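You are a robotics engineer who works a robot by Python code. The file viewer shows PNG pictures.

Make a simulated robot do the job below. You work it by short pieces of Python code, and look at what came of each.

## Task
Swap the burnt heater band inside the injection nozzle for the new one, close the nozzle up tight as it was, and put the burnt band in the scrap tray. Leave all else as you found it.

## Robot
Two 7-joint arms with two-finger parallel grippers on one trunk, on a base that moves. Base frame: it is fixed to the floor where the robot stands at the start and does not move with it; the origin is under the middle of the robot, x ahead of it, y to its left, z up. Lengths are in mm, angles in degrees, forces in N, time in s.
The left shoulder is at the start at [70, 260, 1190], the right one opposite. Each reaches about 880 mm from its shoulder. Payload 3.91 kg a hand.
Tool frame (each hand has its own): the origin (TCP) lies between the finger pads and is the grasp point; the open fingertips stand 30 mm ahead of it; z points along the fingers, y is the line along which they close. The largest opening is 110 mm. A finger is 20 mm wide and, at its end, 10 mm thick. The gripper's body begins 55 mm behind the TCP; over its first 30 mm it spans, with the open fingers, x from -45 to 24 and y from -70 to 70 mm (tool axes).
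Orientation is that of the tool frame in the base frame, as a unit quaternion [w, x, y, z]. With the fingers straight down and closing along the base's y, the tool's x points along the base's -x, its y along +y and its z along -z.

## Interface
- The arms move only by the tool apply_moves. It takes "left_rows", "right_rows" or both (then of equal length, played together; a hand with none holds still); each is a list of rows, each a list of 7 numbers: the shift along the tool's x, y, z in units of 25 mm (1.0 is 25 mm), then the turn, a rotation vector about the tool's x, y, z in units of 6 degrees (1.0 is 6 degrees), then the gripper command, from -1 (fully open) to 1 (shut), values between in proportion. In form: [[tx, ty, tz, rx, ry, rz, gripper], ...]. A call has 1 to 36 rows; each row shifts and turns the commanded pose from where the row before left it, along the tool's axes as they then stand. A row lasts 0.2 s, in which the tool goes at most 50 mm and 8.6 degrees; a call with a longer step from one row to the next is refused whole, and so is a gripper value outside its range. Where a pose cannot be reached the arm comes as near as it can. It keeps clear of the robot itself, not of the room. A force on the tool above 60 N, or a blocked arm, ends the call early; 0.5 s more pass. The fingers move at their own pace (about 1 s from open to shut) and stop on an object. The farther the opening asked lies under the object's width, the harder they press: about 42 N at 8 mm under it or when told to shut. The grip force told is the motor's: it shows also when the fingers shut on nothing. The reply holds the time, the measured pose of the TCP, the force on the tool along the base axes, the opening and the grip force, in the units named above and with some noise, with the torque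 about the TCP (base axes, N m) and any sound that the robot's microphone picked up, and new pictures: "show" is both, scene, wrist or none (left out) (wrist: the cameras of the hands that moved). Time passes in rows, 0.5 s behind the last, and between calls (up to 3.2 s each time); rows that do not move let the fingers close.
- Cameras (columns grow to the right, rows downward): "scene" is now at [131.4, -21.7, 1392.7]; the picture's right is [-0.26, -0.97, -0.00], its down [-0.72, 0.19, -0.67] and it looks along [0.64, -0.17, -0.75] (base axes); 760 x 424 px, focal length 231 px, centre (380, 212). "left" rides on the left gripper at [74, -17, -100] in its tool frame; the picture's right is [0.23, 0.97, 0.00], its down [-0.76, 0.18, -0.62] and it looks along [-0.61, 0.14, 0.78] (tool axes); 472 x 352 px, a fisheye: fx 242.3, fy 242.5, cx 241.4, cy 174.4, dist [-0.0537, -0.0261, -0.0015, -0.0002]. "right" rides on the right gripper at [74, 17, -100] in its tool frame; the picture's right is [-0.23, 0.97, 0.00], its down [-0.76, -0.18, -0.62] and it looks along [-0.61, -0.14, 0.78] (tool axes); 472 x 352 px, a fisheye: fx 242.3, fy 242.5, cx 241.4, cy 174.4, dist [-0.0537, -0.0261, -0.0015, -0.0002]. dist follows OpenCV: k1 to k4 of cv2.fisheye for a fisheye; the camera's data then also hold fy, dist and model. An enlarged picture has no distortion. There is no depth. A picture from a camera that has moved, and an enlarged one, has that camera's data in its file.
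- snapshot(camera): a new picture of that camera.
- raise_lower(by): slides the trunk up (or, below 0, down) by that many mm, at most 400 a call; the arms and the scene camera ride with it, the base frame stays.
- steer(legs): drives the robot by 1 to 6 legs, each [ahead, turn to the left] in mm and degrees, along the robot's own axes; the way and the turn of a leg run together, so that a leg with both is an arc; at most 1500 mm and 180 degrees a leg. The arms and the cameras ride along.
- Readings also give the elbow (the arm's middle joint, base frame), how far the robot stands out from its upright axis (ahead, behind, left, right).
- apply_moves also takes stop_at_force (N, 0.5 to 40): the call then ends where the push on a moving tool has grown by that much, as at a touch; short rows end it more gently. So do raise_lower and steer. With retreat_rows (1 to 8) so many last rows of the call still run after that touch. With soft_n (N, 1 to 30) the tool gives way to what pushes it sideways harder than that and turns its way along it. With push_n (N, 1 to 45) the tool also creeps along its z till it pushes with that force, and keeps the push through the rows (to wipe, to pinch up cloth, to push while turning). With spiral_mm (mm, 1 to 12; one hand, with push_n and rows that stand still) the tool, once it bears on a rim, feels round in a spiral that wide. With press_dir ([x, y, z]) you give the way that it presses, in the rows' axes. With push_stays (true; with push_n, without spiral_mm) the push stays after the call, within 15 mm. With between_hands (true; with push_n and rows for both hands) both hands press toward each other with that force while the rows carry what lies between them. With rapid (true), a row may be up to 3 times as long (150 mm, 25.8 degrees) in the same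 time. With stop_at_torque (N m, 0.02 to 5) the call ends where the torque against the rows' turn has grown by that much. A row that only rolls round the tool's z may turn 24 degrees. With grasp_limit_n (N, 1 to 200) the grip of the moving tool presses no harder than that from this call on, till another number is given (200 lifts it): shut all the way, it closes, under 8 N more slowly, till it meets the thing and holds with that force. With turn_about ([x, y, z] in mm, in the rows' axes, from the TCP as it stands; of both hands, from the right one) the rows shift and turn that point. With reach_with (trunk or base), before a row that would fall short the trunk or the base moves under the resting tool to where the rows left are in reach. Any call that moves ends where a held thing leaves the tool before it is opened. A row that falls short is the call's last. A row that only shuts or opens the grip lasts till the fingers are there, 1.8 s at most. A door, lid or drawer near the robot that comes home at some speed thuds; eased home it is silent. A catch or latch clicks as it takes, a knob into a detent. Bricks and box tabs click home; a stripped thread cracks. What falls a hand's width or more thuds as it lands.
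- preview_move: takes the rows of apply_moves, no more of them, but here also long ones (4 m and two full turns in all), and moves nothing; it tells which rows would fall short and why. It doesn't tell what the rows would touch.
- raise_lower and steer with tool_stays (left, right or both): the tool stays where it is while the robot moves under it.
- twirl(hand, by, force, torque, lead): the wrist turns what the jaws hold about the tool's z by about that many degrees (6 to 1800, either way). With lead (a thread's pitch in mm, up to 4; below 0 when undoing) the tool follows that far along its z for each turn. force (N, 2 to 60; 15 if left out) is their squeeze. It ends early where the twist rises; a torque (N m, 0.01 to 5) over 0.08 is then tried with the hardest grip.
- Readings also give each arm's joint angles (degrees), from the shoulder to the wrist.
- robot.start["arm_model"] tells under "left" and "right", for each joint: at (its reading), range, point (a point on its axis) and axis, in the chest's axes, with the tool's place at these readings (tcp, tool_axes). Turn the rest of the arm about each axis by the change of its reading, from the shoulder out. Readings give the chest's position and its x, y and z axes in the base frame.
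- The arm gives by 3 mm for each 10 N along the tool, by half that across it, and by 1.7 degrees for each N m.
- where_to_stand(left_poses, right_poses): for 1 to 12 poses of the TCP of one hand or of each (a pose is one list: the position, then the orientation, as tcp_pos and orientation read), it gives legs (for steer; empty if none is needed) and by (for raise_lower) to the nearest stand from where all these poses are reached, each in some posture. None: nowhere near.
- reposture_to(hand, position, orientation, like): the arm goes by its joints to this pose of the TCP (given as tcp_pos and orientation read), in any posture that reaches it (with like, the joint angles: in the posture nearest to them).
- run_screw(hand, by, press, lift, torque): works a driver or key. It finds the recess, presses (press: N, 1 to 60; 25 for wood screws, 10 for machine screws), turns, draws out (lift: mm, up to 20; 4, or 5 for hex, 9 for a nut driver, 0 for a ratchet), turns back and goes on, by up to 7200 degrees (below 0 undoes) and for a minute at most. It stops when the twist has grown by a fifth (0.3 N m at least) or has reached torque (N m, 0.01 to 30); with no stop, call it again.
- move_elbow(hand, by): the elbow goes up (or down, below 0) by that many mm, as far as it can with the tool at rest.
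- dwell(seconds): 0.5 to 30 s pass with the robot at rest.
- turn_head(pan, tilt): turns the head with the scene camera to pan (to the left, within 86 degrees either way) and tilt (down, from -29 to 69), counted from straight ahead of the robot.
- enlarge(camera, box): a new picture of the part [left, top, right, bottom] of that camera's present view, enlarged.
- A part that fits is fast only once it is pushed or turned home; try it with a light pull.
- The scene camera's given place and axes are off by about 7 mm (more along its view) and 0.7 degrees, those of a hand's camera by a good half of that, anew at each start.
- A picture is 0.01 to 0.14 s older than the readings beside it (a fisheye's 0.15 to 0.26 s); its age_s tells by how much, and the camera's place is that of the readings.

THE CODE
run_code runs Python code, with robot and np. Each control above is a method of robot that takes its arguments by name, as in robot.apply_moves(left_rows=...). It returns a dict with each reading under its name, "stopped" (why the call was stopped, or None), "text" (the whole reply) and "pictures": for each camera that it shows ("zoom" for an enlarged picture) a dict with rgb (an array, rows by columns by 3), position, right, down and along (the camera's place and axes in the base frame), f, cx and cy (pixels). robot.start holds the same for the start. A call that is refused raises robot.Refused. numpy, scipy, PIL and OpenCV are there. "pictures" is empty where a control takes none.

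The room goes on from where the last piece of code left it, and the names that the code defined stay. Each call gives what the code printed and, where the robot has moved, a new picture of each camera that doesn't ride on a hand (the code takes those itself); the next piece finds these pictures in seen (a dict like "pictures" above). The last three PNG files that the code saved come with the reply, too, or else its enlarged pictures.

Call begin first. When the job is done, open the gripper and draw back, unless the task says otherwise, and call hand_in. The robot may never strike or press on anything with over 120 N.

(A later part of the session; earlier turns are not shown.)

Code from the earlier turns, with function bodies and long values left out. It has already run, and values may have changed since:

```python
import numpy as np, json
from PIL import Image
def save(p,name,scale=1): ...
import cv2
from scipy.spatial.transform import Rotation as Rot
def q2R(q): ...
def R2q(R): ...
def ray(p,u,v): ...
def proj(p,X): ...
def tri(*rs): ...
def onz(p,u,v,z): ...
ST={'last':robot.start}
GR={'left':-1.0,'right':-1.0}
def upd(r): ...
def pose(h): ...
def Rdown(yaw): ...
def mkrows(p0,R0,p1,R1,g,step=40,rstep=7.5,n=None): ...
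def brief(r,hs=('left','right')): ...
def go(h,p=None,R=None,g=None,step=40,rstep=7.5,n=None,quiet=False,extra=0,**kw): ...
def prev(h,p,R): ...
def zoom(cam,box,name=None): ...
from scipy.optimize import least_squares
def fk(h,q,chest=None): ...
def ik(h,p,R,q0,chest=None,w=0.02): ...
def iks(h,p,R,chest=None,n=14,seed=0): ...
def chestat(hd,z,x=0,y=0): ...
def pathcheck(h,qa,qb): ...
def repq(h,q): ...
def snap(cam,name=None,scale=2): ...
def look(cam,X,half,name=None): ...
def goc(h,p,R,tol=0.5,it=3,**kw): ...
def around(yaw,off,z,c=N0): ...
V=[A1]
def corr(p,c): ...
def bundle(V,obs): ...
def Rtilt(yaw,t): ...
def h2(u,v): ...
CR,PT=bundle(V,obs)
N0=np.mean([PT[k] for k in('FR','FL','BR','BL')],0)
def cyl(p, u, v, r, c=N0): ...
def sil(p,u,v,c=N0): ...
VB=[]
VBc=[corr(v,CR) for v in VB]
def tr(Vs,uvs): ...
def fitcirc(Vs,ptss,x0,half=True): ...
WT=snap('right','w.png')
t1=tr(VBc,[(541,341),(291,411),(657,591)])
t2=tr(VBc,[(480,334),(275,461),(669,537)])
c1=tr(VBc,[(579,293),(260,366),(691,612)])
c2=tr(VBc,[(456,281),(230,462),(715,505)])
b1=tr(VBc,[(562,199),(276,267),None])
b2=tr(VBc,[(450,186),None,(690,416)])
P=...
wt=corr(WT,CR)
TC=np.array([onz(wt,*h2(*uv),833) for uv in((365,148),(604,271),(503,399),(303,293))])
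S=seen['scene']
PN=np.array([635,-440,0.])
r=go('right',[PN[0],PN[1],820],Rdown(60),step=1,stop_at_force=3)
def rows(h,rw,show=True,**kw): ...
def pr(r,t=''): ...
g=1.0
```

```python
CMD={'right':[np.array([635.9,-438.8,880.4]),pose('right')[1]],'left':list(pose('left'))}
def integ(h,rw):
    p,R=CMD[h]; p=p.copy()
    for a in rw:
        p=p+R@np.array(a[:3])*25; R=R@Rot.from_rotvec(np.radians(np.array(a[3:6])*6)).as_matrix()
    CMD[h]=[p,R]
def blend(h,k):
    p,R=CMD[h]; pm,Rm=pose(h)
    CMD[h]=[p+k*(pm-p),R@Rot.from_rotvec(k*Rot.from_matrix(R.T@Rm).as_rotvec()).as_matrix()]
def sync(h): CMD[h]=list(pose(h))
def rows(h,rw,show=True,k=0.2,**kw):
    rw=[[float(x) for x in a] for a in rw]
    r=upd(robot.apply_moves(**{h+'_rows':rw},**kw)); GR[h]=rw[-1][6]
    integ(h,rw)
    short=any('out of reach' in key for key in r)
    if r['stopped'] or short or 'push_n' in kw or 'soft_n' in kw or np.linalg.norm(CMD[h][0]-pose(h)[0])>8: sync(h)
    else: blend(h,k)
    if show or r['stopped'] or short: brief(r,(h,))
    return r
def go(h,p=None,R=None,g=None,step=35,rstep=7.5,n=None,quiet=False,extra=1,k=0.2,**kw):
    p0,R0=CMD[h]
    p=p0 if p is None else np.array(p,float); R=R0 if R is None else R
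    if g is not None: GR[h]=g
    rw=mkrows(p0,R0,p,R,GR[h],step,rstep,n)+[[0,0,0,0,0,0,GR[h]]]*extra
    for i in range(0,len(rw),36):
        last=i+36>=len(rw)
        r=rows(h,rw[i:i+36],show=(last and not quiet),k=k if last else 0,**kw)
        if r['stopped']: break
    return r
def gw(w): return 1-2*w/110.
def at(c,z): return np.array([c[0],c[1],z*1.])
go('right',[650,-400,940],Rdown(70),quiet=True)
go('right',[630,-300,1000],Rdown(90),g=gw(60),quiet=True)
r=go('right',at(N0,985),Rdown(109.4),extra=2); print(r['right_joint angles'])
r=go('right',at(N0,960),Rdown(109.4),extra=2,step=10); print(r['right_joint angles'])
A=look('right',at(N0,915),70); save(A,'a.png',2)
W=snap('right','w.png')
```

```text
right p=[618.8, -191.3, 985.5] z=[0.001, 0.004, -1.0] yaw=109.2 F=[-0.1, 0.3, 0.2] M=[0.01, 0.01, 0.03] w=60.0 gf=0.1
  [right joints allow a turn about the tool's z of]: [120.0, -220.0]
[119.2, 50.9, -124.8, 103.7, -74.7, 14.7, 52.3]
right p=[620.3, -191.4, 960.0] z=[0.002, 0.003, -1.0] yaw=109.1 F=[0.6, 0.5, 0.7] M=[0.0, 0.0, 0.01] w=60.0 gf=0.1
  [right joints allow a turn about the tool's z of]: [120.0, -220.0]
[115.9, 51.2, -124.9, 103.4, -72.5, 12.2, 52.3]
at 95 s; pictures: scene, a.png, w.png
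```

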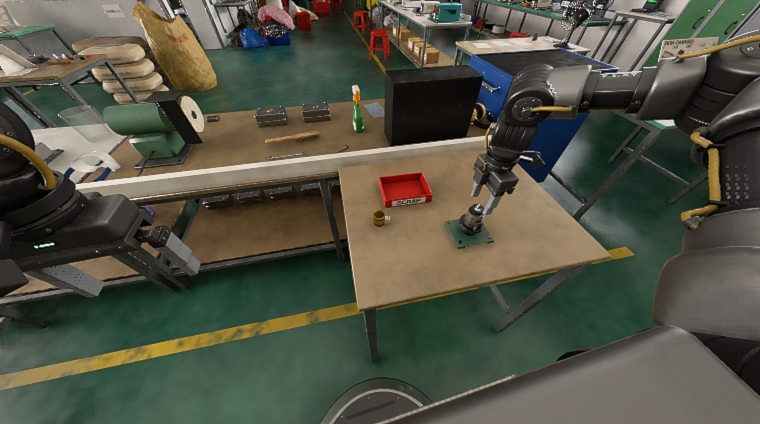

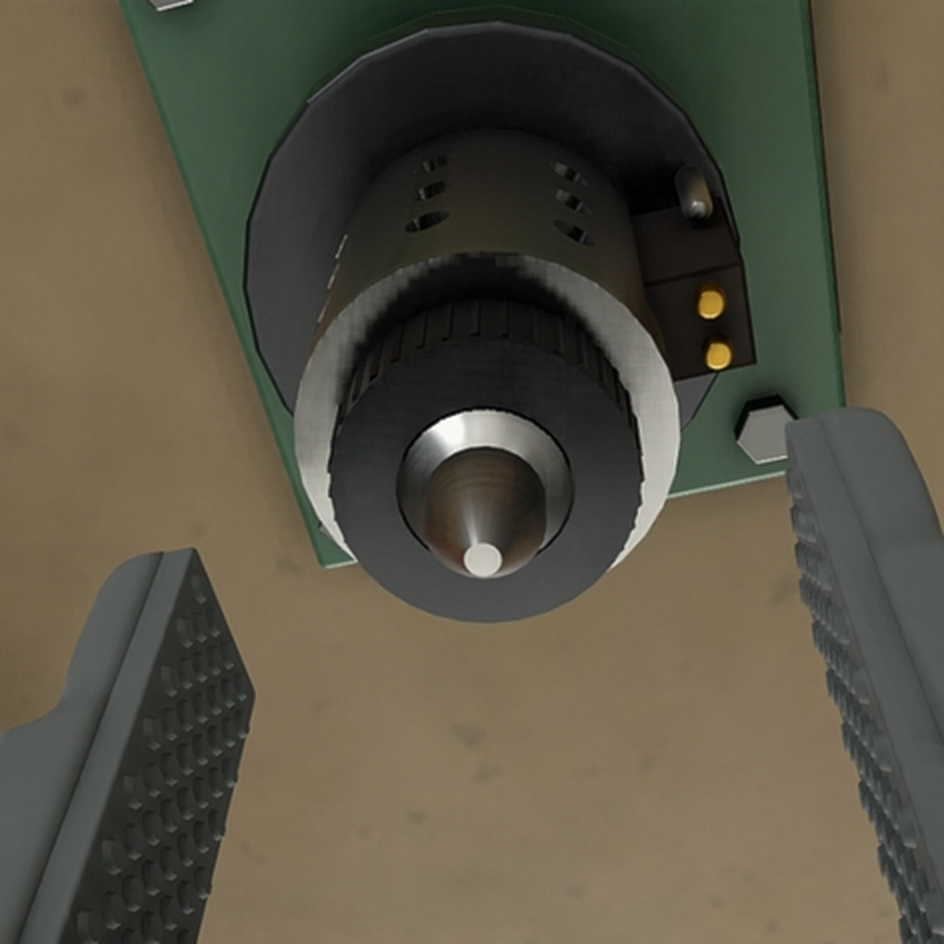

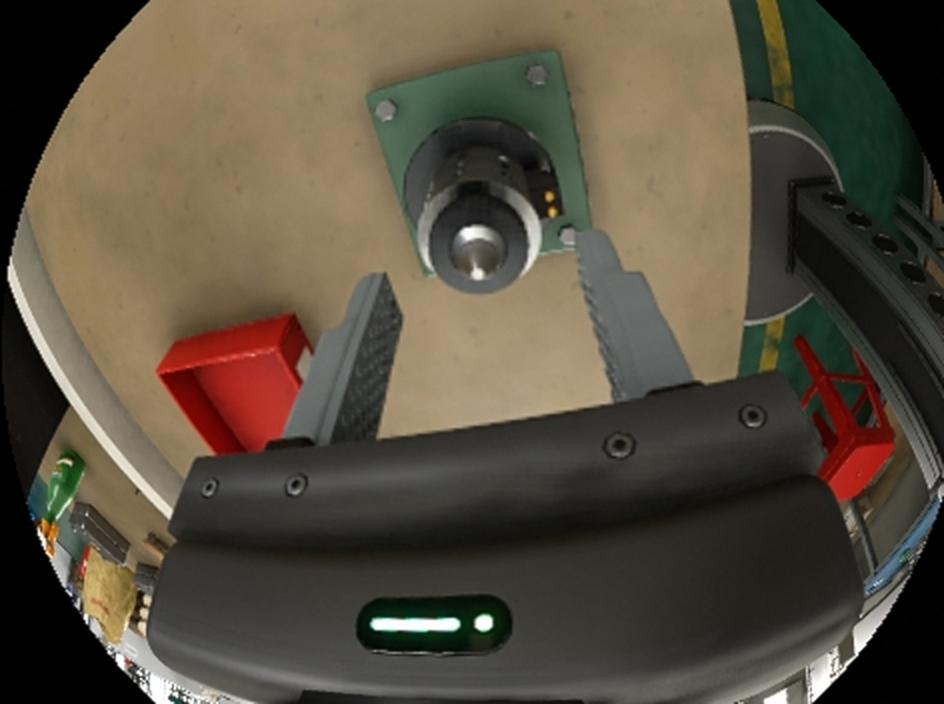

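```python
a=corr(A,CR); p,R=A['pose']['right']
for x in (10,-10):
    for y in (-30,30): print(x,y,(proj(a,p+R@[x,y,30])[0]*2+0.5).round(0))
print('tip',proj(a,PT['tip'])*2+0.5)
def totool(a,uv,zt,ps=None):
    p,R=a['pose']['right'] if ps is None else ps
    o,d=ray(a,*h2(*uv)); o=R.T@(o-p); d=R.T@d
    return o+d*(zt-o[2])/d[2]
for uv in ((194,547),(255,694),(786,424)): print(uv,totool(a,uv,30))
def fitc(a,pts,z):
    X=np.array([onz(a,*h2(*uv),z) for uv in pts])
    s=least_squares(lambda x:np.hypot(X[:,0]-x[0],X[:,1]-x[1])-x[2],[X[:,0].mean(),X[:,1].mean(),20]); return s.x,np.abs(s.fun).max().round(2)
print('nut',fitc(a,[(330,480),(641,480),(487,622),(485,337),(370,575),(600,577)],911.5))
print('nut hole',fitc(a,[(397,487),(574,485),(485,409),(425,545),(548,543)],911.5))
print('shroud',fitc(a,[(294,445),(681,435),(487,252),(352,562),(613,567),(340,310),(620,302)],900.6))
print('flange',fitc(a,[(246,280),(487,22),(275,153),(690,140),(290,410),(700,400)],848))
```

```text
10 -30 [166. 539.]
10 30 [758. 415.]
-10 -30 [232. 698.]
-10 30 [781. 592.]
tip [[479.07 551.29]]
(194, 547) [  8.55 -27.55  30.  ]
(255, 694) [-10.1 -27.4  30. ]
(786, 424) [ 8.54 32.46 30.  ]
nut (array([ 619.74, -190.58,   17.55]), np.float64(0.09))
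nut hole (array([ 619.72, -190.37,    9.88]), np.float64(0.13))
shroud (array([ 619.84, -190.59,   22.89]), np.float64(0.16))
flange (array([ 619.96, -189.3 ,   35.79]), np.float64(0.62))
at 95 s; pictures: none, as the robot has not moved
```

```python
go('right',at(N0,1000),Rdown(109.4),quiet=True,step=15)
ims=[];FV=[]
for w in (0,30,60):
    r=go('right',g=gw(w),extra=8,quiet=True); print(r['right_gripper_width'])
    p,R=pose('right')
    F=look('right',p+R@[0,0,30],70); FV.append(F)
    im=cv2.resize(F['rgb'],None,fx=2,fy=2,interpolation=cv2.INTER_CUBIC); f=corr(F,CR)
    for x in (10,-10):
        for y in (-w/2,w/2):
            u,v=proj(f,p+R@[x,y,30])[0]*2+0.5; cv2.circle(im,(int(round(u)),int(round(v))),3,(255,0,0),-1)
    Image.fromarray(im).save('f%d.png'%w)
```

```text
0.0
29.9
60.2
at 104 s; pictures: scene, f0.png, f30.png, f60.png
```

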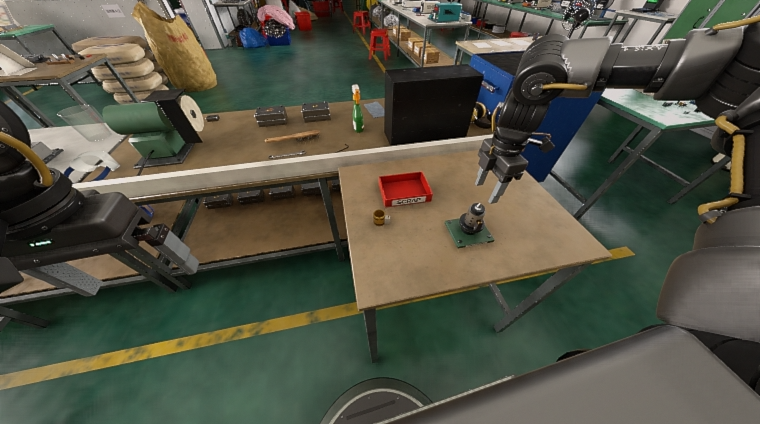

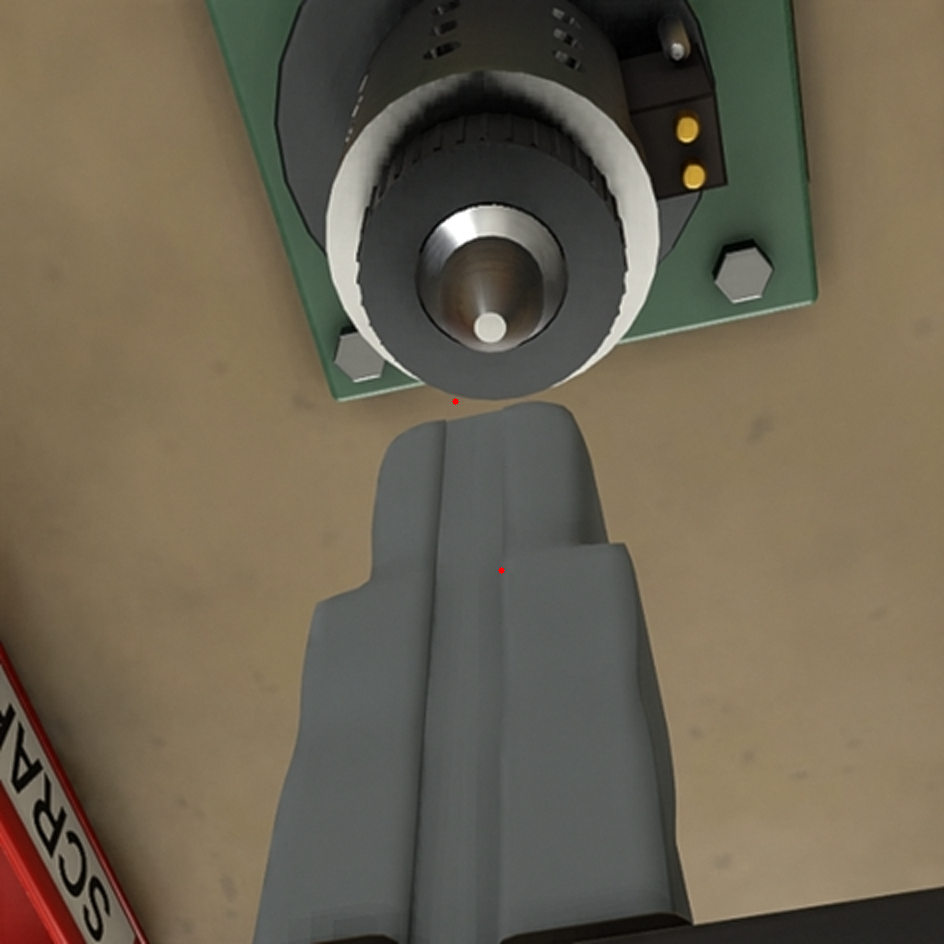

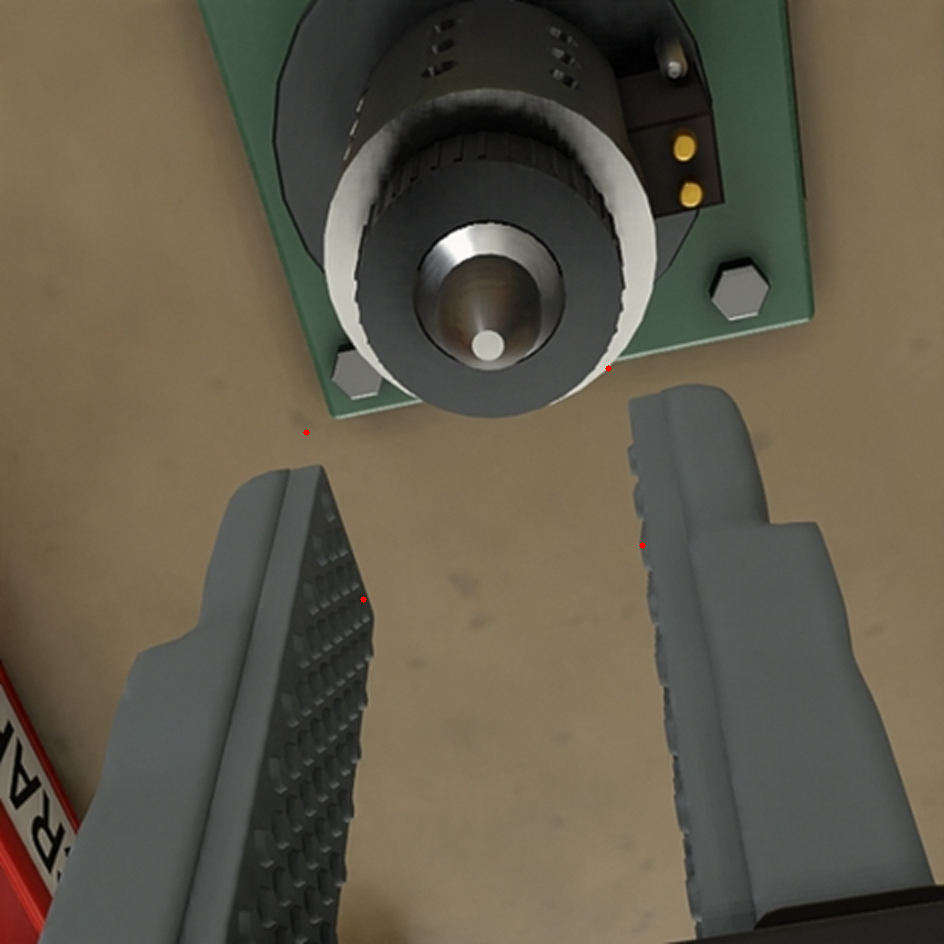

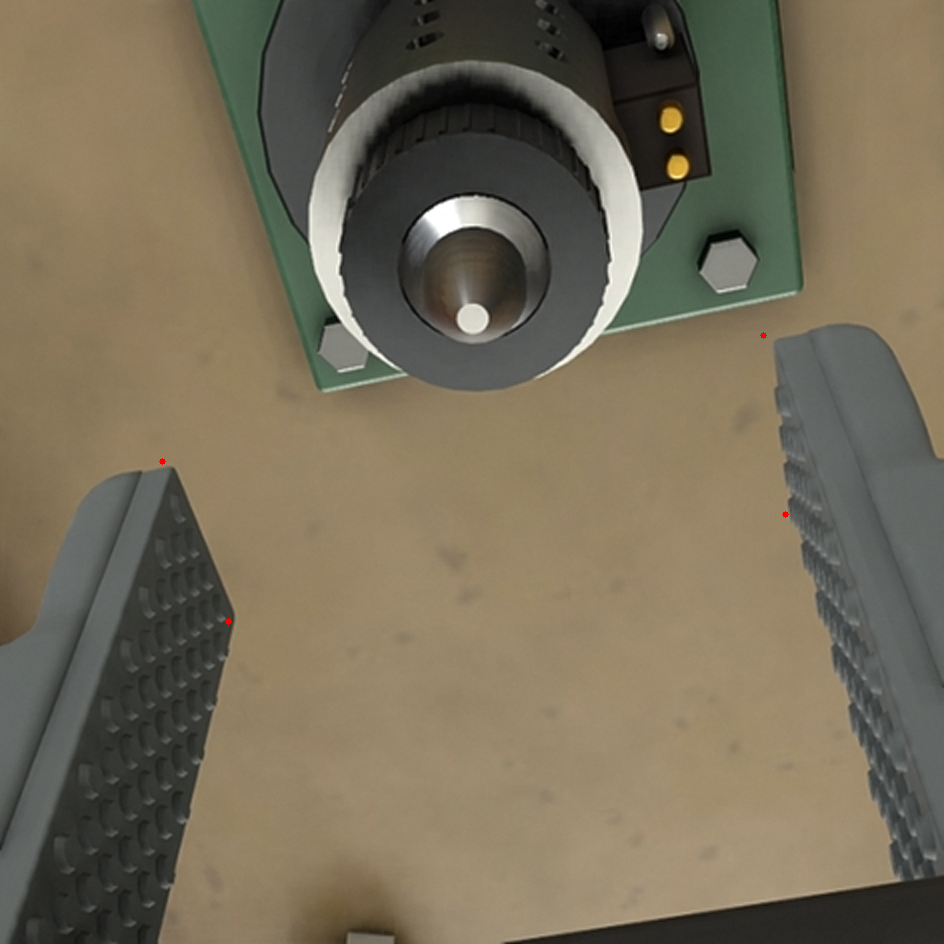

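```python
def camR(p):
    C=np.stack([p['right'],p['down'],p['along']],1); U,_,Vt=np.linalg.svd(C); return U@Vt
allv=V+VB+[A]+FV
for v in allv:
    p,R=v['pose']['right']; print(R.T@(v['position']-p),np.degrees(Rot.from_matrix(R.T@camR(v)).as_rotvec()),v['age_s'])
for i in range(5):
    r=upd(robot.dwell(seconds=0.5)); s=snap('right'); p,R=pose('right'); print(p,s['position'],R.T@(s['position']-p),np.degrees(Rot.from_matrix(R.T@camR(s)).as_rotvec()))
```

```text
[  74.37   17.35 -100.66] [-27.55 -34.56  98.71] 0.197
[  73.4    19.92 -100.11] [-27.41 -34.46  98.82] 0.189
[  72.5   16.7 -100.4] [-27.44 -34.63  98.99] 0.181
[ 75.13  16.39 -99.11] [-27.43 -34.51  98.76] 0.174
[  73.24   19.21 -100.98] [-27.4  -34.37  98.83] 0.189
[ 74.27  17.06 -99.11] [-27.5  -34.49  98.72] 0.197
[ 73.3   18.28 -99.11] [-27.31 -34.63  98.83] 0.173
[ 74.6   17.83 -99.  ] [-27.22 -34.54  98.62] 0.199
[ 72.95  15.68 -99.55] [-27.27 -34.47  98.71] 0.187
[  73.31   19.25 -100.53] [-27.42 -34.32  98.75] 0.202
[  73.21   18.98 -100.82] [-27.43 -34.59  98.77] 0.194
[  71.39   18.4  -100.91] [-27.31 -34.57  98.76] 0.188
[  74.21   18.24 -100.72] [-27.37 -34.54  98.75] 0.182
[ 618.9 -191.7 1000. ] [ 626.7 -268.  1100.5] [  74.21   18.24 -100.72] [-27.37 -34.54  98.75]
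[ 618.9 -191.7 1000. ] [ 626.7 -268.  1100.5] [  74.21   18.24 -100.72] [-27.37 -34.54  98.75]
[ 618.9 -191.7 1000. ] [ 626.7 -268.  1100.5] [  74.21   18.24 -100.72] [-27.36 -34.55  98.75]
[ 618.9 -191.7 1000. ] [ 626.7 -268.  1100.5] [  74.21   18.24 -100.72] [-27.36 -34.54  98.75]
[ 618.9 -191.7 1000. ] [ 626.7 -268.  1100.5] [  74.21   18.24 -100.72] [-27.36 -34.55  98.75]
at 106 s; pictures: scene
```

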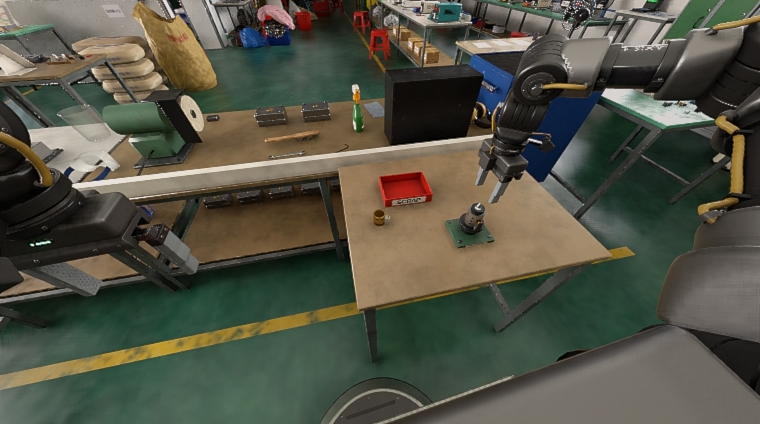

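```python
RC=Rot.from_matrix(np.array([v['pose']['right'][1].T@camR(v) for v in allv])).mean().as_matrix()
TCm=np.array([73.8,17.2,-100.0])
def toolof(p):
    R=camR(p)@RC.T; return np.array(p['position'])-R@TCm,R
for F,uvs in zip([A]+FV[1:],[((194,547),(255,694),(786,424)),((320,465),(373,612),(629,401)),((172,467),(235,617),(774,342))]):
    f=corr(F,CR); print([totool(f,uv,30,toolof(F)).round(2).tolist() for uv in uvs])
for F,uv in zip([A]+FV,((483,560),(490,327),(487,346),(473,319))):
    print('tip',onz(corr(F,CR),*h2(*uv),926.96),'tool',toolof(F)[0],toolof(F)[1][:,2]*1000)
def truepose(): return toolof(snap('right'))
def yawof(R): return np.degrees(np.arctan2(-R[0,1],R[1,1]))
def tp(t=''):
    p,R=truepose(); print(t,'true',p,'tilt(mrad)',R[:2,2]*1000,'yaw %.2f'%yawof(R),'| cmd',CMD['right'][0]); return p,R
CMD['right']=list(truepose())
for z in (990,980,970,960):
    go('right',at(N0,z),Rdown(109.4),quiet=True,step=10,k=0,extra=2); tp()
```

```text
[[9.09, -29.85, 30.0], [-9.54, -29.75, 30.0], [9.04, 29.99, 30.0]]
[[9.06, -15.51, 30.0], [-8.88, -15.18, 30.0], [9.02, 15.41, 30.0]]
[[9.09, -29.99, 30.0], [-9.63, -29.81, 30.0], [9.04, 29.87, 30.0]]
tip [ 619.72 -190.35  926.96] tool [ 617.93 -191.83  960.38] [    0.75     1.16 -1000.  ]
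tip [ 619.91 -189.    926.96] tool [ 618.85 -190.72 1001.01] [    1.19     2.89 -1000.  ]
tip [ 619.98 -188.82  926.96] tool [ 619.02 -190.72 1000.81] [    0.98     2.88 -1000.  ]
tip [ 619.73 -190.4   926.96] tool [ 618.11 -192.41 1000.73] [    0.08     3.01 -1000.  ]
 true [ 620.69 -190.02  988.66] tilt(mrad) [ 0.78 -4.39] yaw 109.40 | cmd [ 620.24 -191.33  990.  ]
 true [ 620.59 -190.43  979.87] tilt(mrad) [ 1.92 -1.58] yaw 109.33 | cmd [ 620.24 -191.33  980.  ]
 true [ 620.07 -190.41  970.76] tilt(mrad) [ 1.24 -0.4 ] yaw 109.38 | cmd [ 620.24 -191.33  970.  ]
 true [ 620.71 -189.15  959.06] tilt(mrad) [ 0.38 -1.81] yaw 109.35 | cmd [ 620.24 -191.33  960.  ]
at 110 s; pictures: scene
```

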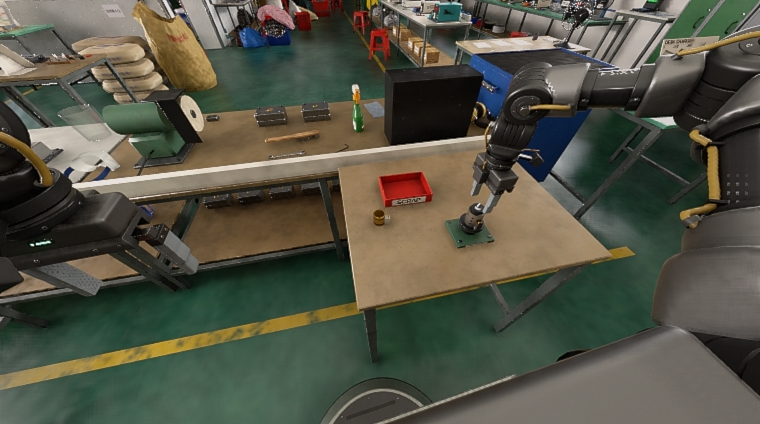

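```python
from scipy.ndimage import map_coordinates, gaussian_filter
def intool(p):
    # the picture's camera, calibrated, expressed in the tool frame
    q=dict(p); q['position']=TCm.copy(); q['right'],q['down'],q['along']=RC.T
    return corr(q,CR)
def tlook(X,half,cam='right'):
    s=snap(cam); u,v=proj(intool(s),X)[0]; hh=half*352/472
    z=zoom(cam,[max(0,u-half),max(0,v-hh),min(472,u+half),min(352,v+hh)])
    t=intool(z); t['world']=z; return t
def circpts(c,r,ang,n=(0,0)):
    a=np.radians(ang); x=r*np.cos(a); y=r*np.sin(a)
    return np.stack([c[0]+x,c[1]+y,c[2]+n[0]*x+n[1]*y],1)
def edgefit(t,c,r,ang,fix='r',rng=1.5,it=3):
    # refine a level circle (tool frame) to the picture's edges; fix 'r' or 'z' or 'rz'
    G=gaussian_filter(t['rgb'].astype(float),(0.7,0.7,0)); c=np.array(c,float); ang=np.array(ang,float)
    for k in range(it):
        ds=np.linspace(-rng,rng,41); prof=[]
        for d in ds:
            uv=proj(t,circpts(c,r+d,ang)); prof.append(np.stack([map_coordinates(G[...,ch],[uv[:,1],uv[:,0]],order=1,mode='nearest') for ch in range(3)],1))
        prof=np.array(prof); gr=np.linalg.norm(prof[4:]-prof[:-4],axis=2); i=gr.argmax(0); st=gr.max(0)
        uv=np.array([proj(t,circpts(c,r+ds[j+2],[a]))[0] for j,a in zip(i,ang)])
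        rs=[ray(t,*q) for q in uv]; O=rs[0][0]; D=np.array([q[1] for q in rs])
        def un(x): return (np.array([x[0],x[1],x[2] if fix=='r' else c[2]]), x[2] if fix=='z' else r)
        def f(x):
            cc,rr=un(x); X=O+D*((cc[2]-O[2])/D[:,2])[:,None]; return np.r_[np.hypot(X[:,0]-cc[0],X[:,1]-cc[1])-rr,1e-6*(x[2]-x0[2])]
        x0=[c[0],c[1],c[2] if fix=='r' else r]
        s=least_squares(f,x0,loss='cauchy',f_scale=0.12); c,r=un(s.x); rng=max(0.6,rng*0.6)
    return c,r,float(np.median(np.abs(s.fun))),uv
def draw(t,name,circs=(),pts=(),sc=2):
    im=cv2.resize(t['rgb'],None,fx=sc,fy=sc,interpolation=cv2.INTER_CUBIC)
    for c,r in circs:
        for u,v in (proj(t,circpts(c,r,np.arange(0,360,10)))+0.5)*sc-0.5: cv2.circle(im,(int(round(u)),int(round(v))),1,(0,255,255),-1)
    for X in pts:
        u,v=(proj(t,X)[0]+0.5)*sc-0.5; cv2.circle(im,(int(round(u)),int(round(v))),2,(255,0,0),-1)
    Image.fromarray(im).save(name)
t=tlook([0,0,48],60)
e1=edgefit(t,[0,0,960-911.5],9.88,np.r_[-130:131:6],'z'); e2=edgefit(t,[0,0,960-900.6],22.89,np.r_[-120:121:5],'z',rng=2)
print(e1[:3],e2[:3]); draw(t,'a.png',[e1[:2],e2[:2]],[[0,0,33]])
```

```text
(array([-0.79,  0.28, 48.5 ]), np.float64(9.983572238849149), 0.055195078052395985) (array([-0.12,  0.46, 59.4 ]), np.float64(22.731459156789903), 0.04322676609666409)
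at 110 s; pictures: a.png
```

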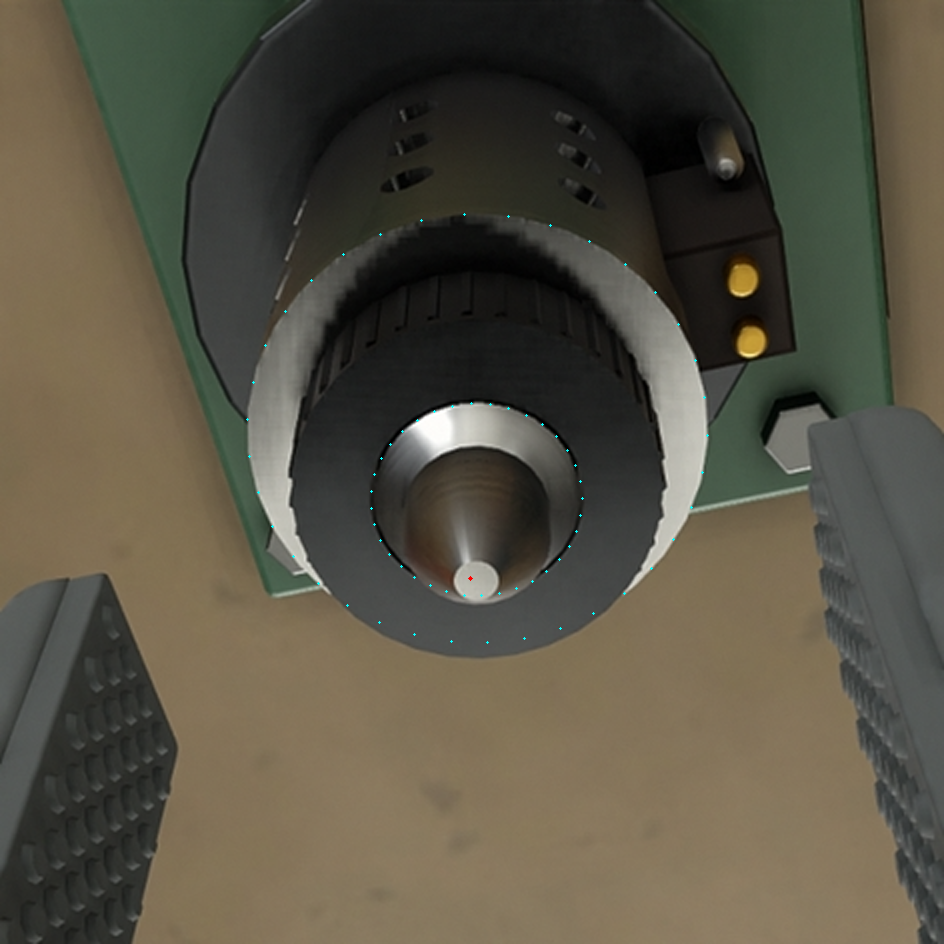

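```python
def nudge(dx=0,dy=0,dz=0,n=2,keep=True):
    # shift the real tool; with keep the book-kept pose stays (a correction of my estimate)
    old=[CMD['right'][0].copy(),CMD['right'][1].copy()]
    r=rows('right',[[dx/25/n,dy/25/n,dz/25/n,0,0,0,GR['right']]]*n+[[0,0,0,0,0,0,GR['right']]],show=False,k=0)
    if keep: CMD['right']=old
    return r
nudge(-0.3,0.4)
r=go('right',at(N0,932.5),Rdown(109.4),g=gw(50),step=3,k=0,stop_at_force=4,extra=2)
t=tlook([0,0,25],70); draw(t,'a.png',[([0,0,21],17.6),([0,0,31.9],22.8)],[[0,0,5.5]])
S1=zoom('scene',[440,180,520,250],'b.png')
```

```text
right p=[621.1, -190.2, 932.2] z=[0.0, -0.003, -1.0] yaw=109.4 F=[-0.5, 0.4, -0.6] M=[0.03, 0.01, 0.03] w=49.9 gf=0.0
  [right joints allow a turn about the tool's z of]: [120.0, -220.0]
at 113 s; pictures: scene, a.png, b.png
```

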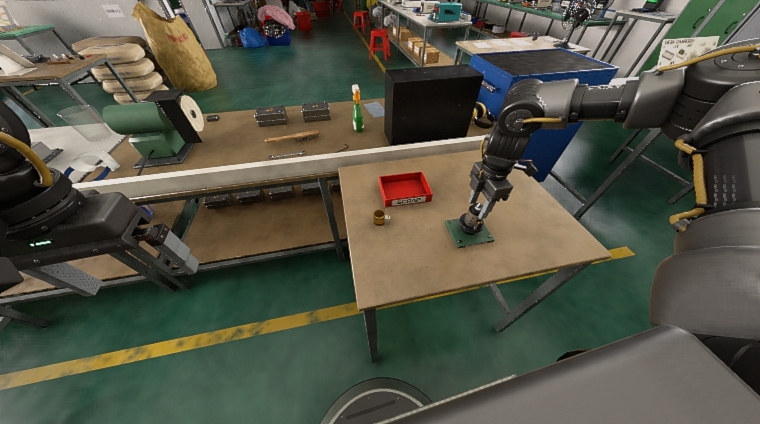

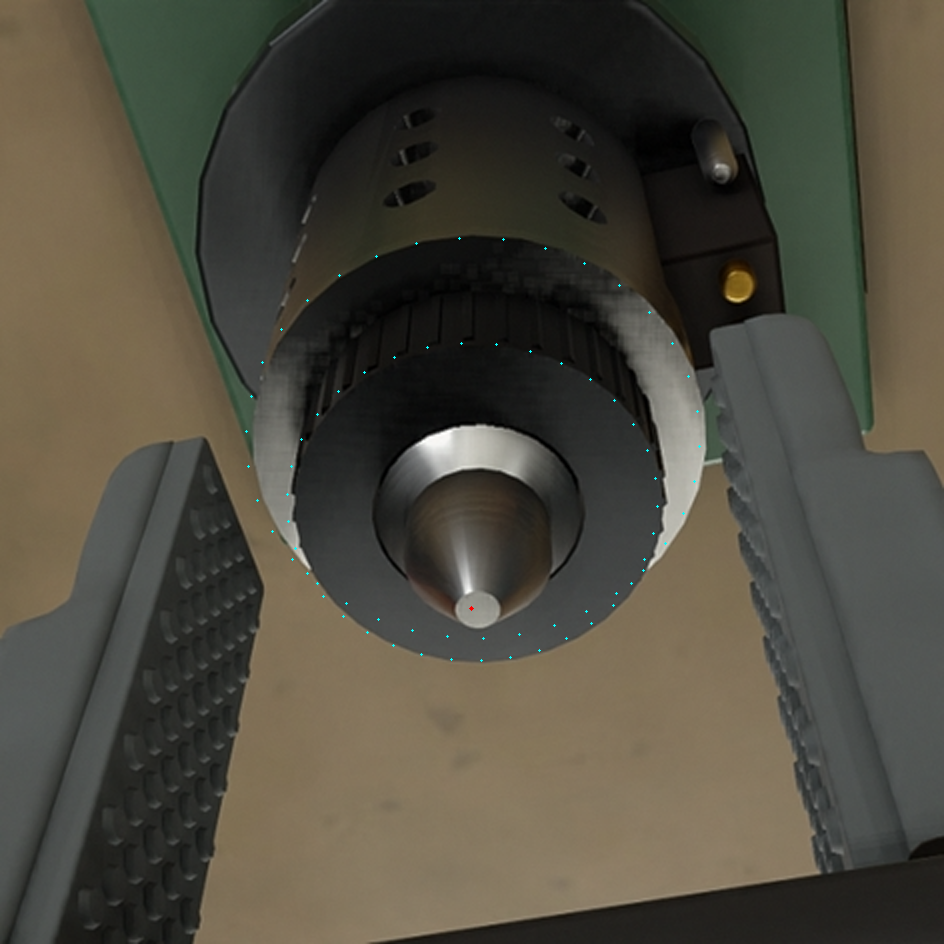

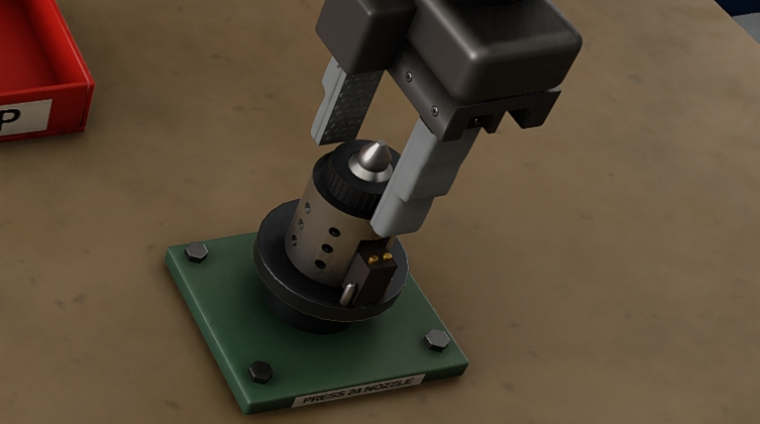

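```python
REF_closed=t
nudge(0,0.5)
r=rows('right',[[0,0,0,0,0,0,1]]+[[0,0,0,0,0,0,1]]*3,k=0)
log=[]
for i in range(12):
    r=rows('right',[[0,0,0,0,0,-0.5/6,1]]+[[0,0,0,0,0,0,1]]*2,show=False,k=0)
    print(i,'yaw %.2f'%yawof(pose('right')[1]),r['right_force'],r['right_moment'],r['right_gripper_width'],[ (k,r[k]) for k in r if 'sound' in k or 'mean' in k])
    if abs(r['right_moment'][2])>1.5: break
print(r['text'])
t=tlook([0,0,25],70); draw(t,'a.png',[([0,0,21],17.6),([0,0,31.9],22.8)],[[0,0,5.5]])
```

```text
right p=[621.1, -190.5, 931.9] z=[0.002, -0.001, -1.0] yaw=109.2 F=[-1.8, -0.4, -0.6] M=[-0.05, -0.15, -0.01] w=35.1 gf=41.6
  [right joints allow a turn about the tool's z of]: [120.0, -220.0]
0 yaw 109.54 [-0.7, 0.8, 0.3] [0.03, 0.13, -0.17] 35.1 [('left_mean force', [-0.07, 0.07, 0.36]), ('right_mean force', [-0.72, 0.6, -0.07])]
1 yaw 109.79 [0.4, 0.5, -0.5] [-0.03, -0.05, -0.2] 35.1 [('left_mean force', [-0.13, 0.15, -0.32]), ('right_mean force', [-0.5, 0.06, 0.1])]
2 yaw 110.68 [0.4, -0.2, -0.3] [0.01, 0.03, -0.23] 35.1 [('left_mean force', [-0.01, 0.27, -0.12]), ('right_mean force', [-0.46, 0.24, 0.21])]
3 yaw 110.94 [-1.0, -0.1, 0.1] [-0.02, -0.13, -0.23] 35.1 [('left_mean force', [-0.17, 0.21, 0.54]), ('right_mean force', [-0.51, 0.32, 0.35])]
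4 yaw 111.60 [-0.4, -0.2, 0.7] [-0.03, -0.12, -0.15] 35.1 [('left_mean force', [-0.1, 0.21, 0.11]), ('right_mean force', [-0.25, -0.5, 0.45])]
5 yaw 111.86 [-1.4, 0.2, -1.4] [0.13, -0.06, -0.13] 35.1 [('left_mean force', [-0.09, 0.15, 0.06]), ('right_mean force', [-1.0, 0.34, -0.3])]
6 yaw 112.17 [-2.0, 0.4, -0.1] [0.03, -0.13, -0.18] 35.1 [('left_mean force', [0.09, -0.47, -0.21]), ('right_mean force', [-1.66, 0.46, 0.15])]
7 yaw 113.00 [-3.0, 1.1, -3.1] [0.0, -0.11, -0.11] 35.1 [('left_mean force', [-0.31, -0.32, 0.19]), ('right_mean force', [-2.03, 0.79, -3.02])]
8 yaw 113.26 [-2.0, -0.1, -0.1] [-0.03, -0.08, -0.15] 35.1 [('left_mean force', [-0.49, 0.16, -0.41]), ('right_mean force', [-1.89, 0.14, -0.2])]
9 yaw 114.08 [-2.3, 0.3, -0.2] [-0.04, 0.0, -0.15] 35.1 [('left_mean force', [0.61, 0.18, -0.06]), ('right_mean force', [-2.17, 0.68, -0.05])]
10 yaw 114.50 [-0.4, 1.1, -0.6] [-0.01, 0.0, -0.19] 35.1 [('left_mean force', [-0.17, -0.23, 0.35]), ('right_mean force', [-1.7, 0.08, -0.49])]
11 yaw 114.81 [-2.6, 0.8, -1.0] [0.01, -0.13, -0.15] 35.1 [('left_mean force', [-0.19, -0.13, -0.94]), ('right_mean force', [-1.9, 0.84, -2.43])]
clock: 123.7
left_tcp_pos: [239.0, 368.6, 1122.8]
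left_orientation: [-0.001, -0.194, 0.981, -0.001]
left_force: [-0.4, -0.2, 0.6]
left_mean force: [-0.19, -0.13, -0.94]
left_moment: [0.02, -0.02, 0.0]
left_gripper_width: 110.1
left_gripper_force: 0.0
left_joint angles: [128.9, 42.2, -92.3, 138.5, -83.4, 36.9, -172.1]
left_elbow: [97.9, 570.5, 1378.0]
right_tcp_pos: [621.0, -190.5, 932.0]
right_orientation: [0.002, 0.843, -0.539, 0.001]
right_force: [-2.6, 0.8, -1.0]
right_mean force: [-1.9, 0.84, -2.43]
right_moment: [0.01, -0.13, -0.15]
right_gripper_width: 35.1
right_gripper_force: 42.1
right_joint angles: [113.6, 50.2, -127.6, 102.5, -68.5, 10.4, 46.8]
right_elbow: [494.7, -373.4, 1276.8]
right joints allow a turn about the tool's z of: [130.0, -220.0]
trunk travel left (down, up): [-700.0, 240.0]
robot x, y, heading: [-0.1, 0.2, 22.2]
stands out: [560.0, 284.0, 557.0, 618.0]
chest position: [-0.5, 0.1, 1189.3]
chest axes: [[0.9256, 0.3785, -0.0004], [-0.3785, 0.9256, 0.0002], [0.0004, -0.0001, 1.0]]
head pan, tilt: [-14.9, 48.3]
at 124 s; pictures: scene, a.png
```

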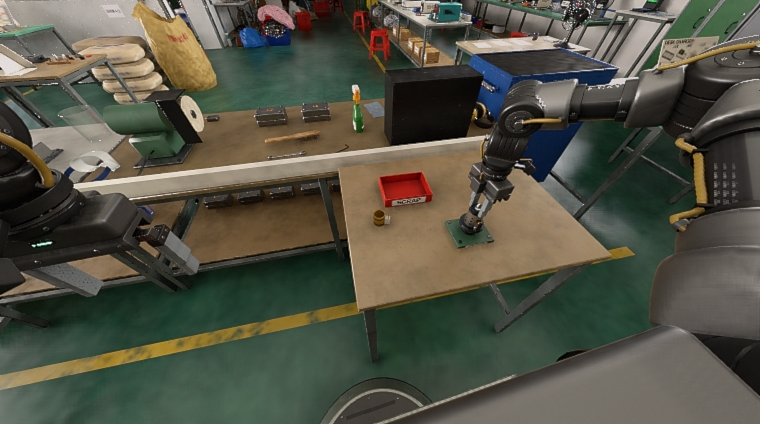

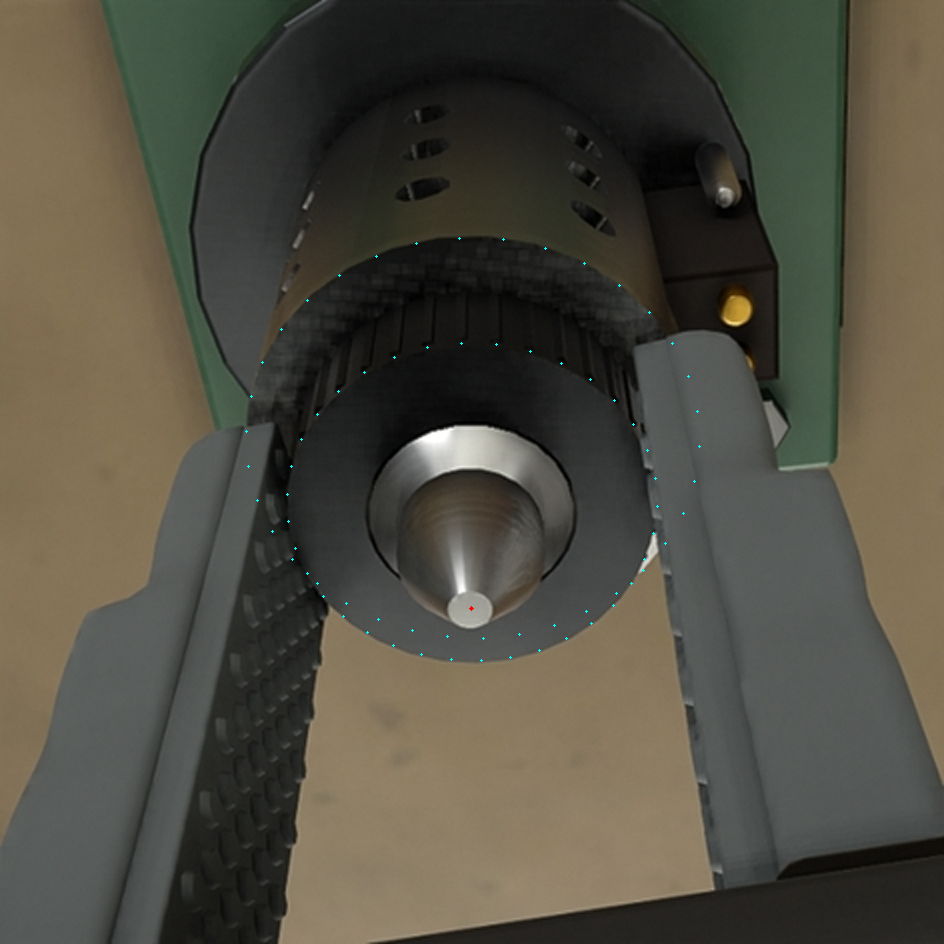

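```python
turned=6.0
for i,d in enumerate([4,5,5,10,15,15,30,30,30,30]):
    n=int(np.ceil(d/7.5))
    r=rows('right',[[0,0,0,0,0,-d/n/6,1]]*n+[[0,0,0,0,0,0,1]]*3,show=False,k=0); turned+=d
    print(turned,'z',r['right_tcp_pos'],r['right_mean force'],r['right_moment'],r['right_gripper_width'],r['right_joint angles'][6])
    if r['stopped'] or np.abs(r['right_mean force']).max()>12: break
t=tlook([0,0,25],70); draw(t,'a.png',[([0,0,21],17.6),([0,0,31.9],22.8)],[[0,0,5.5]])
```

```text
10.0 z [621.0, -190.5, 932.0] [-4.43, 0.68, -0.18] [0.04, 0.0, -0.11] 35.1 42.3
15.0 z [620.9, -190.6, 932.0] [-2.14, -0.25, -0.16] [-0.02, -0.08, 0.0] 35.1 37.2
20.0 z [620.9, -190.6, 932.0] [-1.21, 0.06, -0.01] [-0.05, 0.01, 0.0] 35.1 32.3
30.0 z [620.8, -190.7, 932.0] [-1.38, 0.06, -0.02] [0.16, 0.04, 0.01] 35.1 22.4
45.0 z [620.8, -190.8, 932.1] [-2.76, -1.82, -0.1] [-0.09, 0.04, -0.04] 35.1 7.1
60.0 z [620.3, -191.7, 931.8] [-3.23, -2.64, 0.19] [0.0, 0.03, -0.01] 35.1 -7.8
90.0 z [620.3, -191.9, 931.9] [-3.19, -1.22, -0.09] [0.0, 0.0, 0.03] 35.1 -38.1
120.0 z [620.5, -192.1, 932.0] [-3.24, -2.55, 0.14] [-0.02, -0.04, -0.06] 35.1 -67.8
150.0 z [620.7, -192.1, 932.2] [-0.76, -3.92, -0.16] [-0.07, -0.06, 0.01] 35.1 -97.6
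180.0 z [620.7, -192.8, 930.6] [-0.67, -4.22, 0.44] [-0.21, 0.06, -0.05] 35.1 -127.1
at 136 s; pictures: scene, a.png
```

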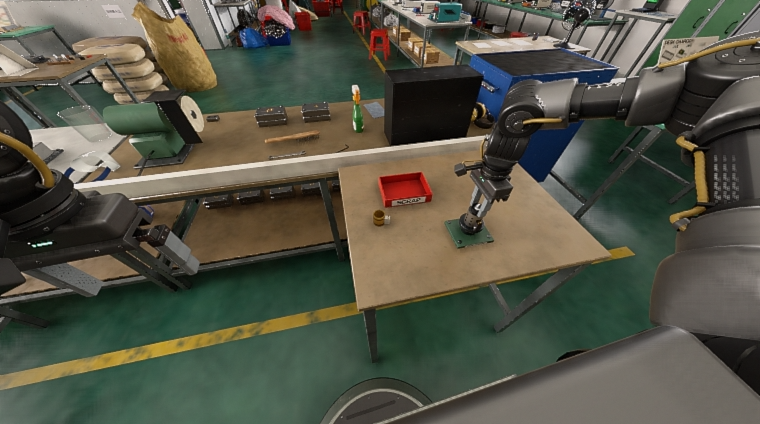

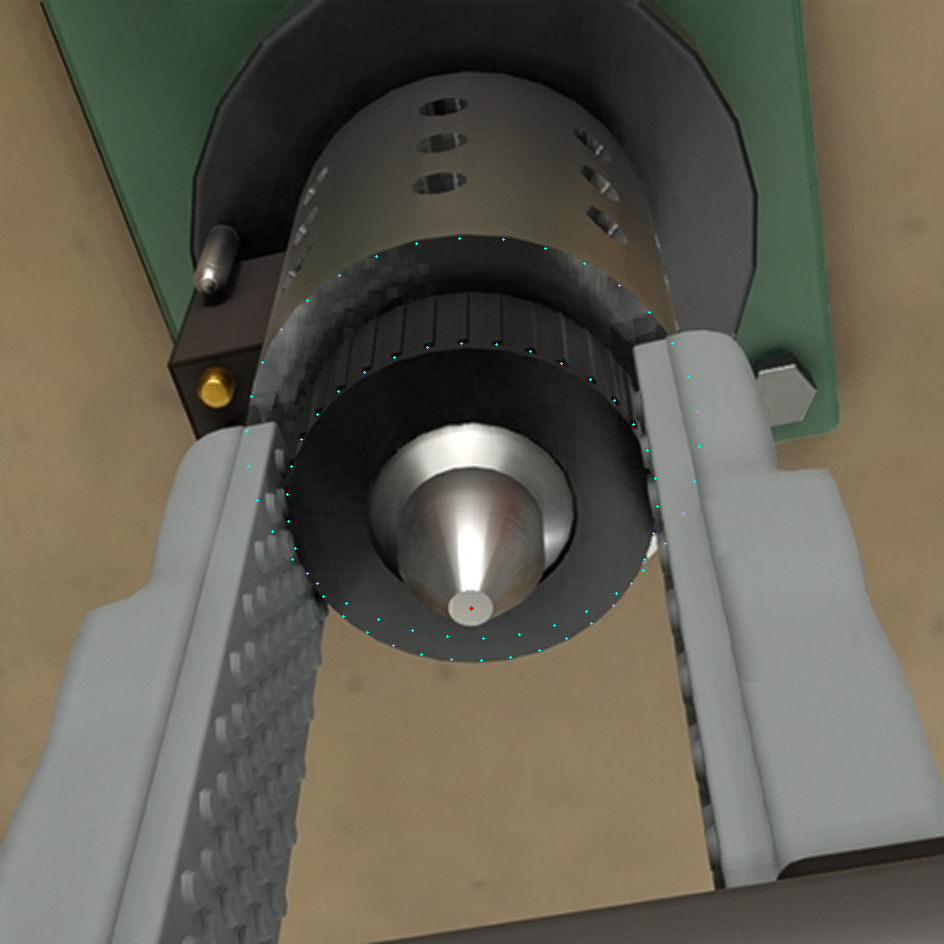

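```python
t180=t
up=0
for i in range(6):
    r=nudge(0,0,-0.5,n=1,keep=False); r=rows('right',[[0,0,0,0,0,0,1]]*3,show=False,k=0); up+=0.5
    print(up,r['right_tcp_pos'],r['right_mean force'],r['right_moment'])
    if r['right_mean force'][2]<-3: break
t=tlook([0,0,25],70); draw(t,'a.png',[([0,0,21],17.6),([0,0,31.9],22.8)],[[0,0,5.5]])
```

```text
0.5 [620.7, -192.8, 930.6] [-0.7, -4.26, -0.56] [-0.09, 0.01, 0.02]
1.0 [620.7, -192.8, 930.6] [-1.15, -2.83, -1.06] [0.04, 0.0, 0.02]
1.5 [620.7, -192.8, 930.6] [-1.46, -2.0, -3.56] [-0.03, -0.05, -0.02]
at 139 s; pictures: scene, a.png
```

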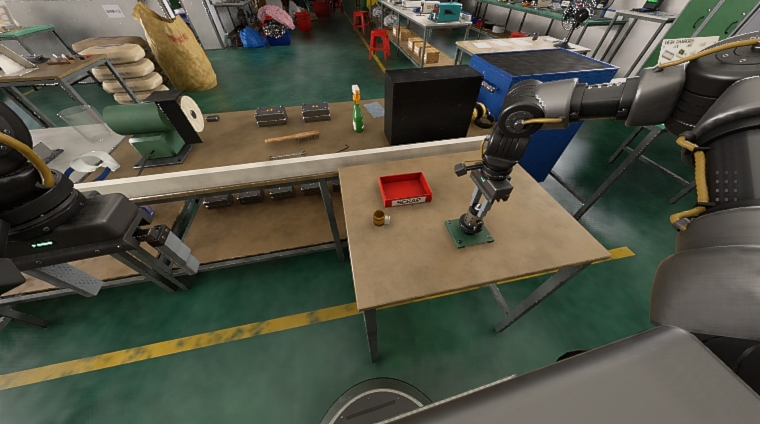

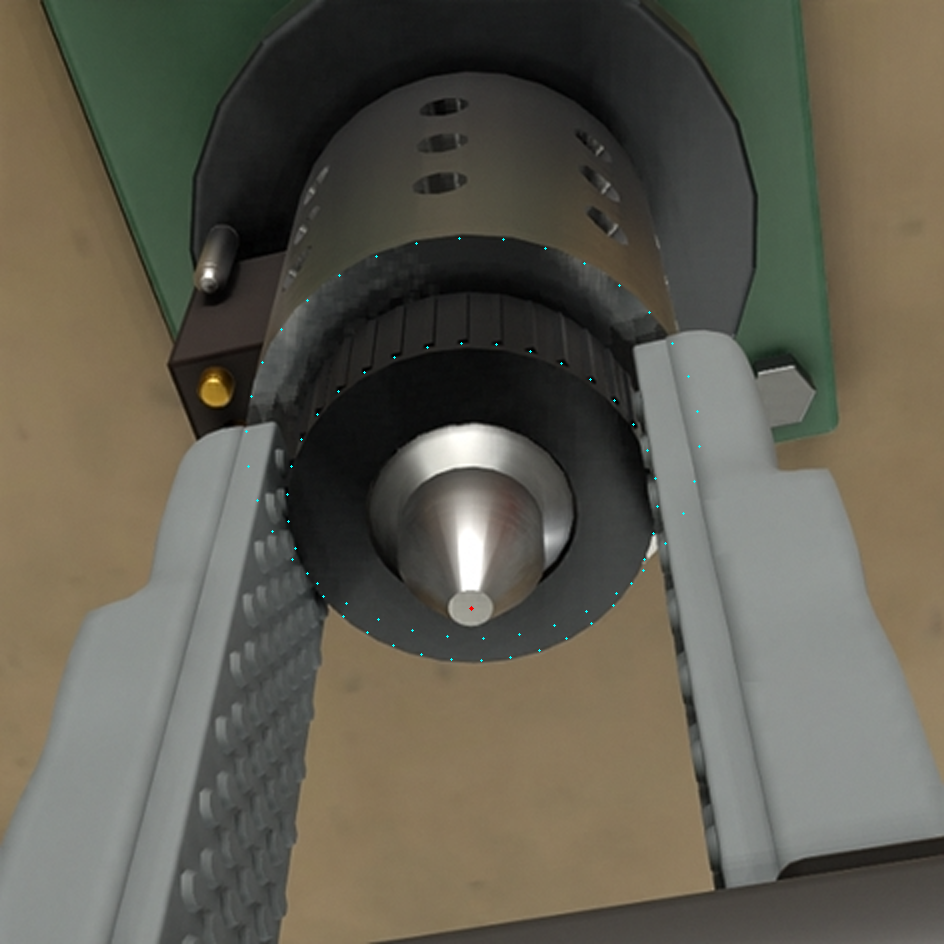

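```python
def roll(deg,g=None,per=20,show=False,hold=2,**kw):
    # deg>0: to the left seen from above (undo)
    if g is not None: GR['right']=g
    n=int(np.ceil(abs(deg)/per))
    return rows('right',[[0,0,0,0,0,-deg/n/6,GR['right']]]*n+[[0,0,0,0,0,0,GR['right']]]*hold,show=show,k=0,**kw)
def grip(g,hold=2,show=False,**kw): return rows('right',[[0,0,0,0,0,0,g]]*(1+hold),show=show,k=0,**kw)
def wshift(d,n=1,hold=2,keep=False):
    v=CMD['right'][1].T@np.array(d,float); old=[CMD['right'][0].copy(),CMD['right'][1].copy()]
    r=rows('right',[[*(v/25/n),0,0,0,GR['right']]]*n+[[0,0,0,0,0,0,GR['right']]]*hold,show=False,k=0)
    if keep: CMD['right']=old
    return r
def F(r=None):
    r=r or ST['last']; return np.array(r.get('right_mean force',r['right_force']))
def relax(gain=0.12,zgain=0.0):
    f=F(); return wshift([gain*f[0],gain*f[1],zgain*f[2]],keep=True,hold=3)
wshift([0,0,-1.2]); relax(); print(F())
grip(gw(48))
r=roll(-270,show=True); print(r['right_joint angles'])
t=tlook([0,0,25],70)
zt=CMD['right'][0][2]
e2=edgefit(t,[0,0,zt-900.6],22.8,np.r_[-110:111:4],'z',rng=2); print(zt,e2[:3])
draw(t,'a.png',[e2[:2],([0,0,21],17.6)],[[0,0,zt-927]])
```

```text
[-1.51 -2.33 -0.05]
right p=[622.7, -192.0, 933.7] z=[0.0, -0.002, -1.0] yaw=18.9 F=[-0.4, -0.5, -0.3] M=[-0.01, -0.03, 0.0] w=47.9 gf=0.1
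  [right joints allow a turn about the tool's z of]: [30.0, -310.0]
[108.1, 52.4, -117.4, 101.5, -75.3, 8.1, 140.8]
932.8 (array([-0.  ,  0.46, 32.2 ]), np.float64(22.657953970498106), 0.05572633312917574)
at 146 s; pictures: scene, a.png
```

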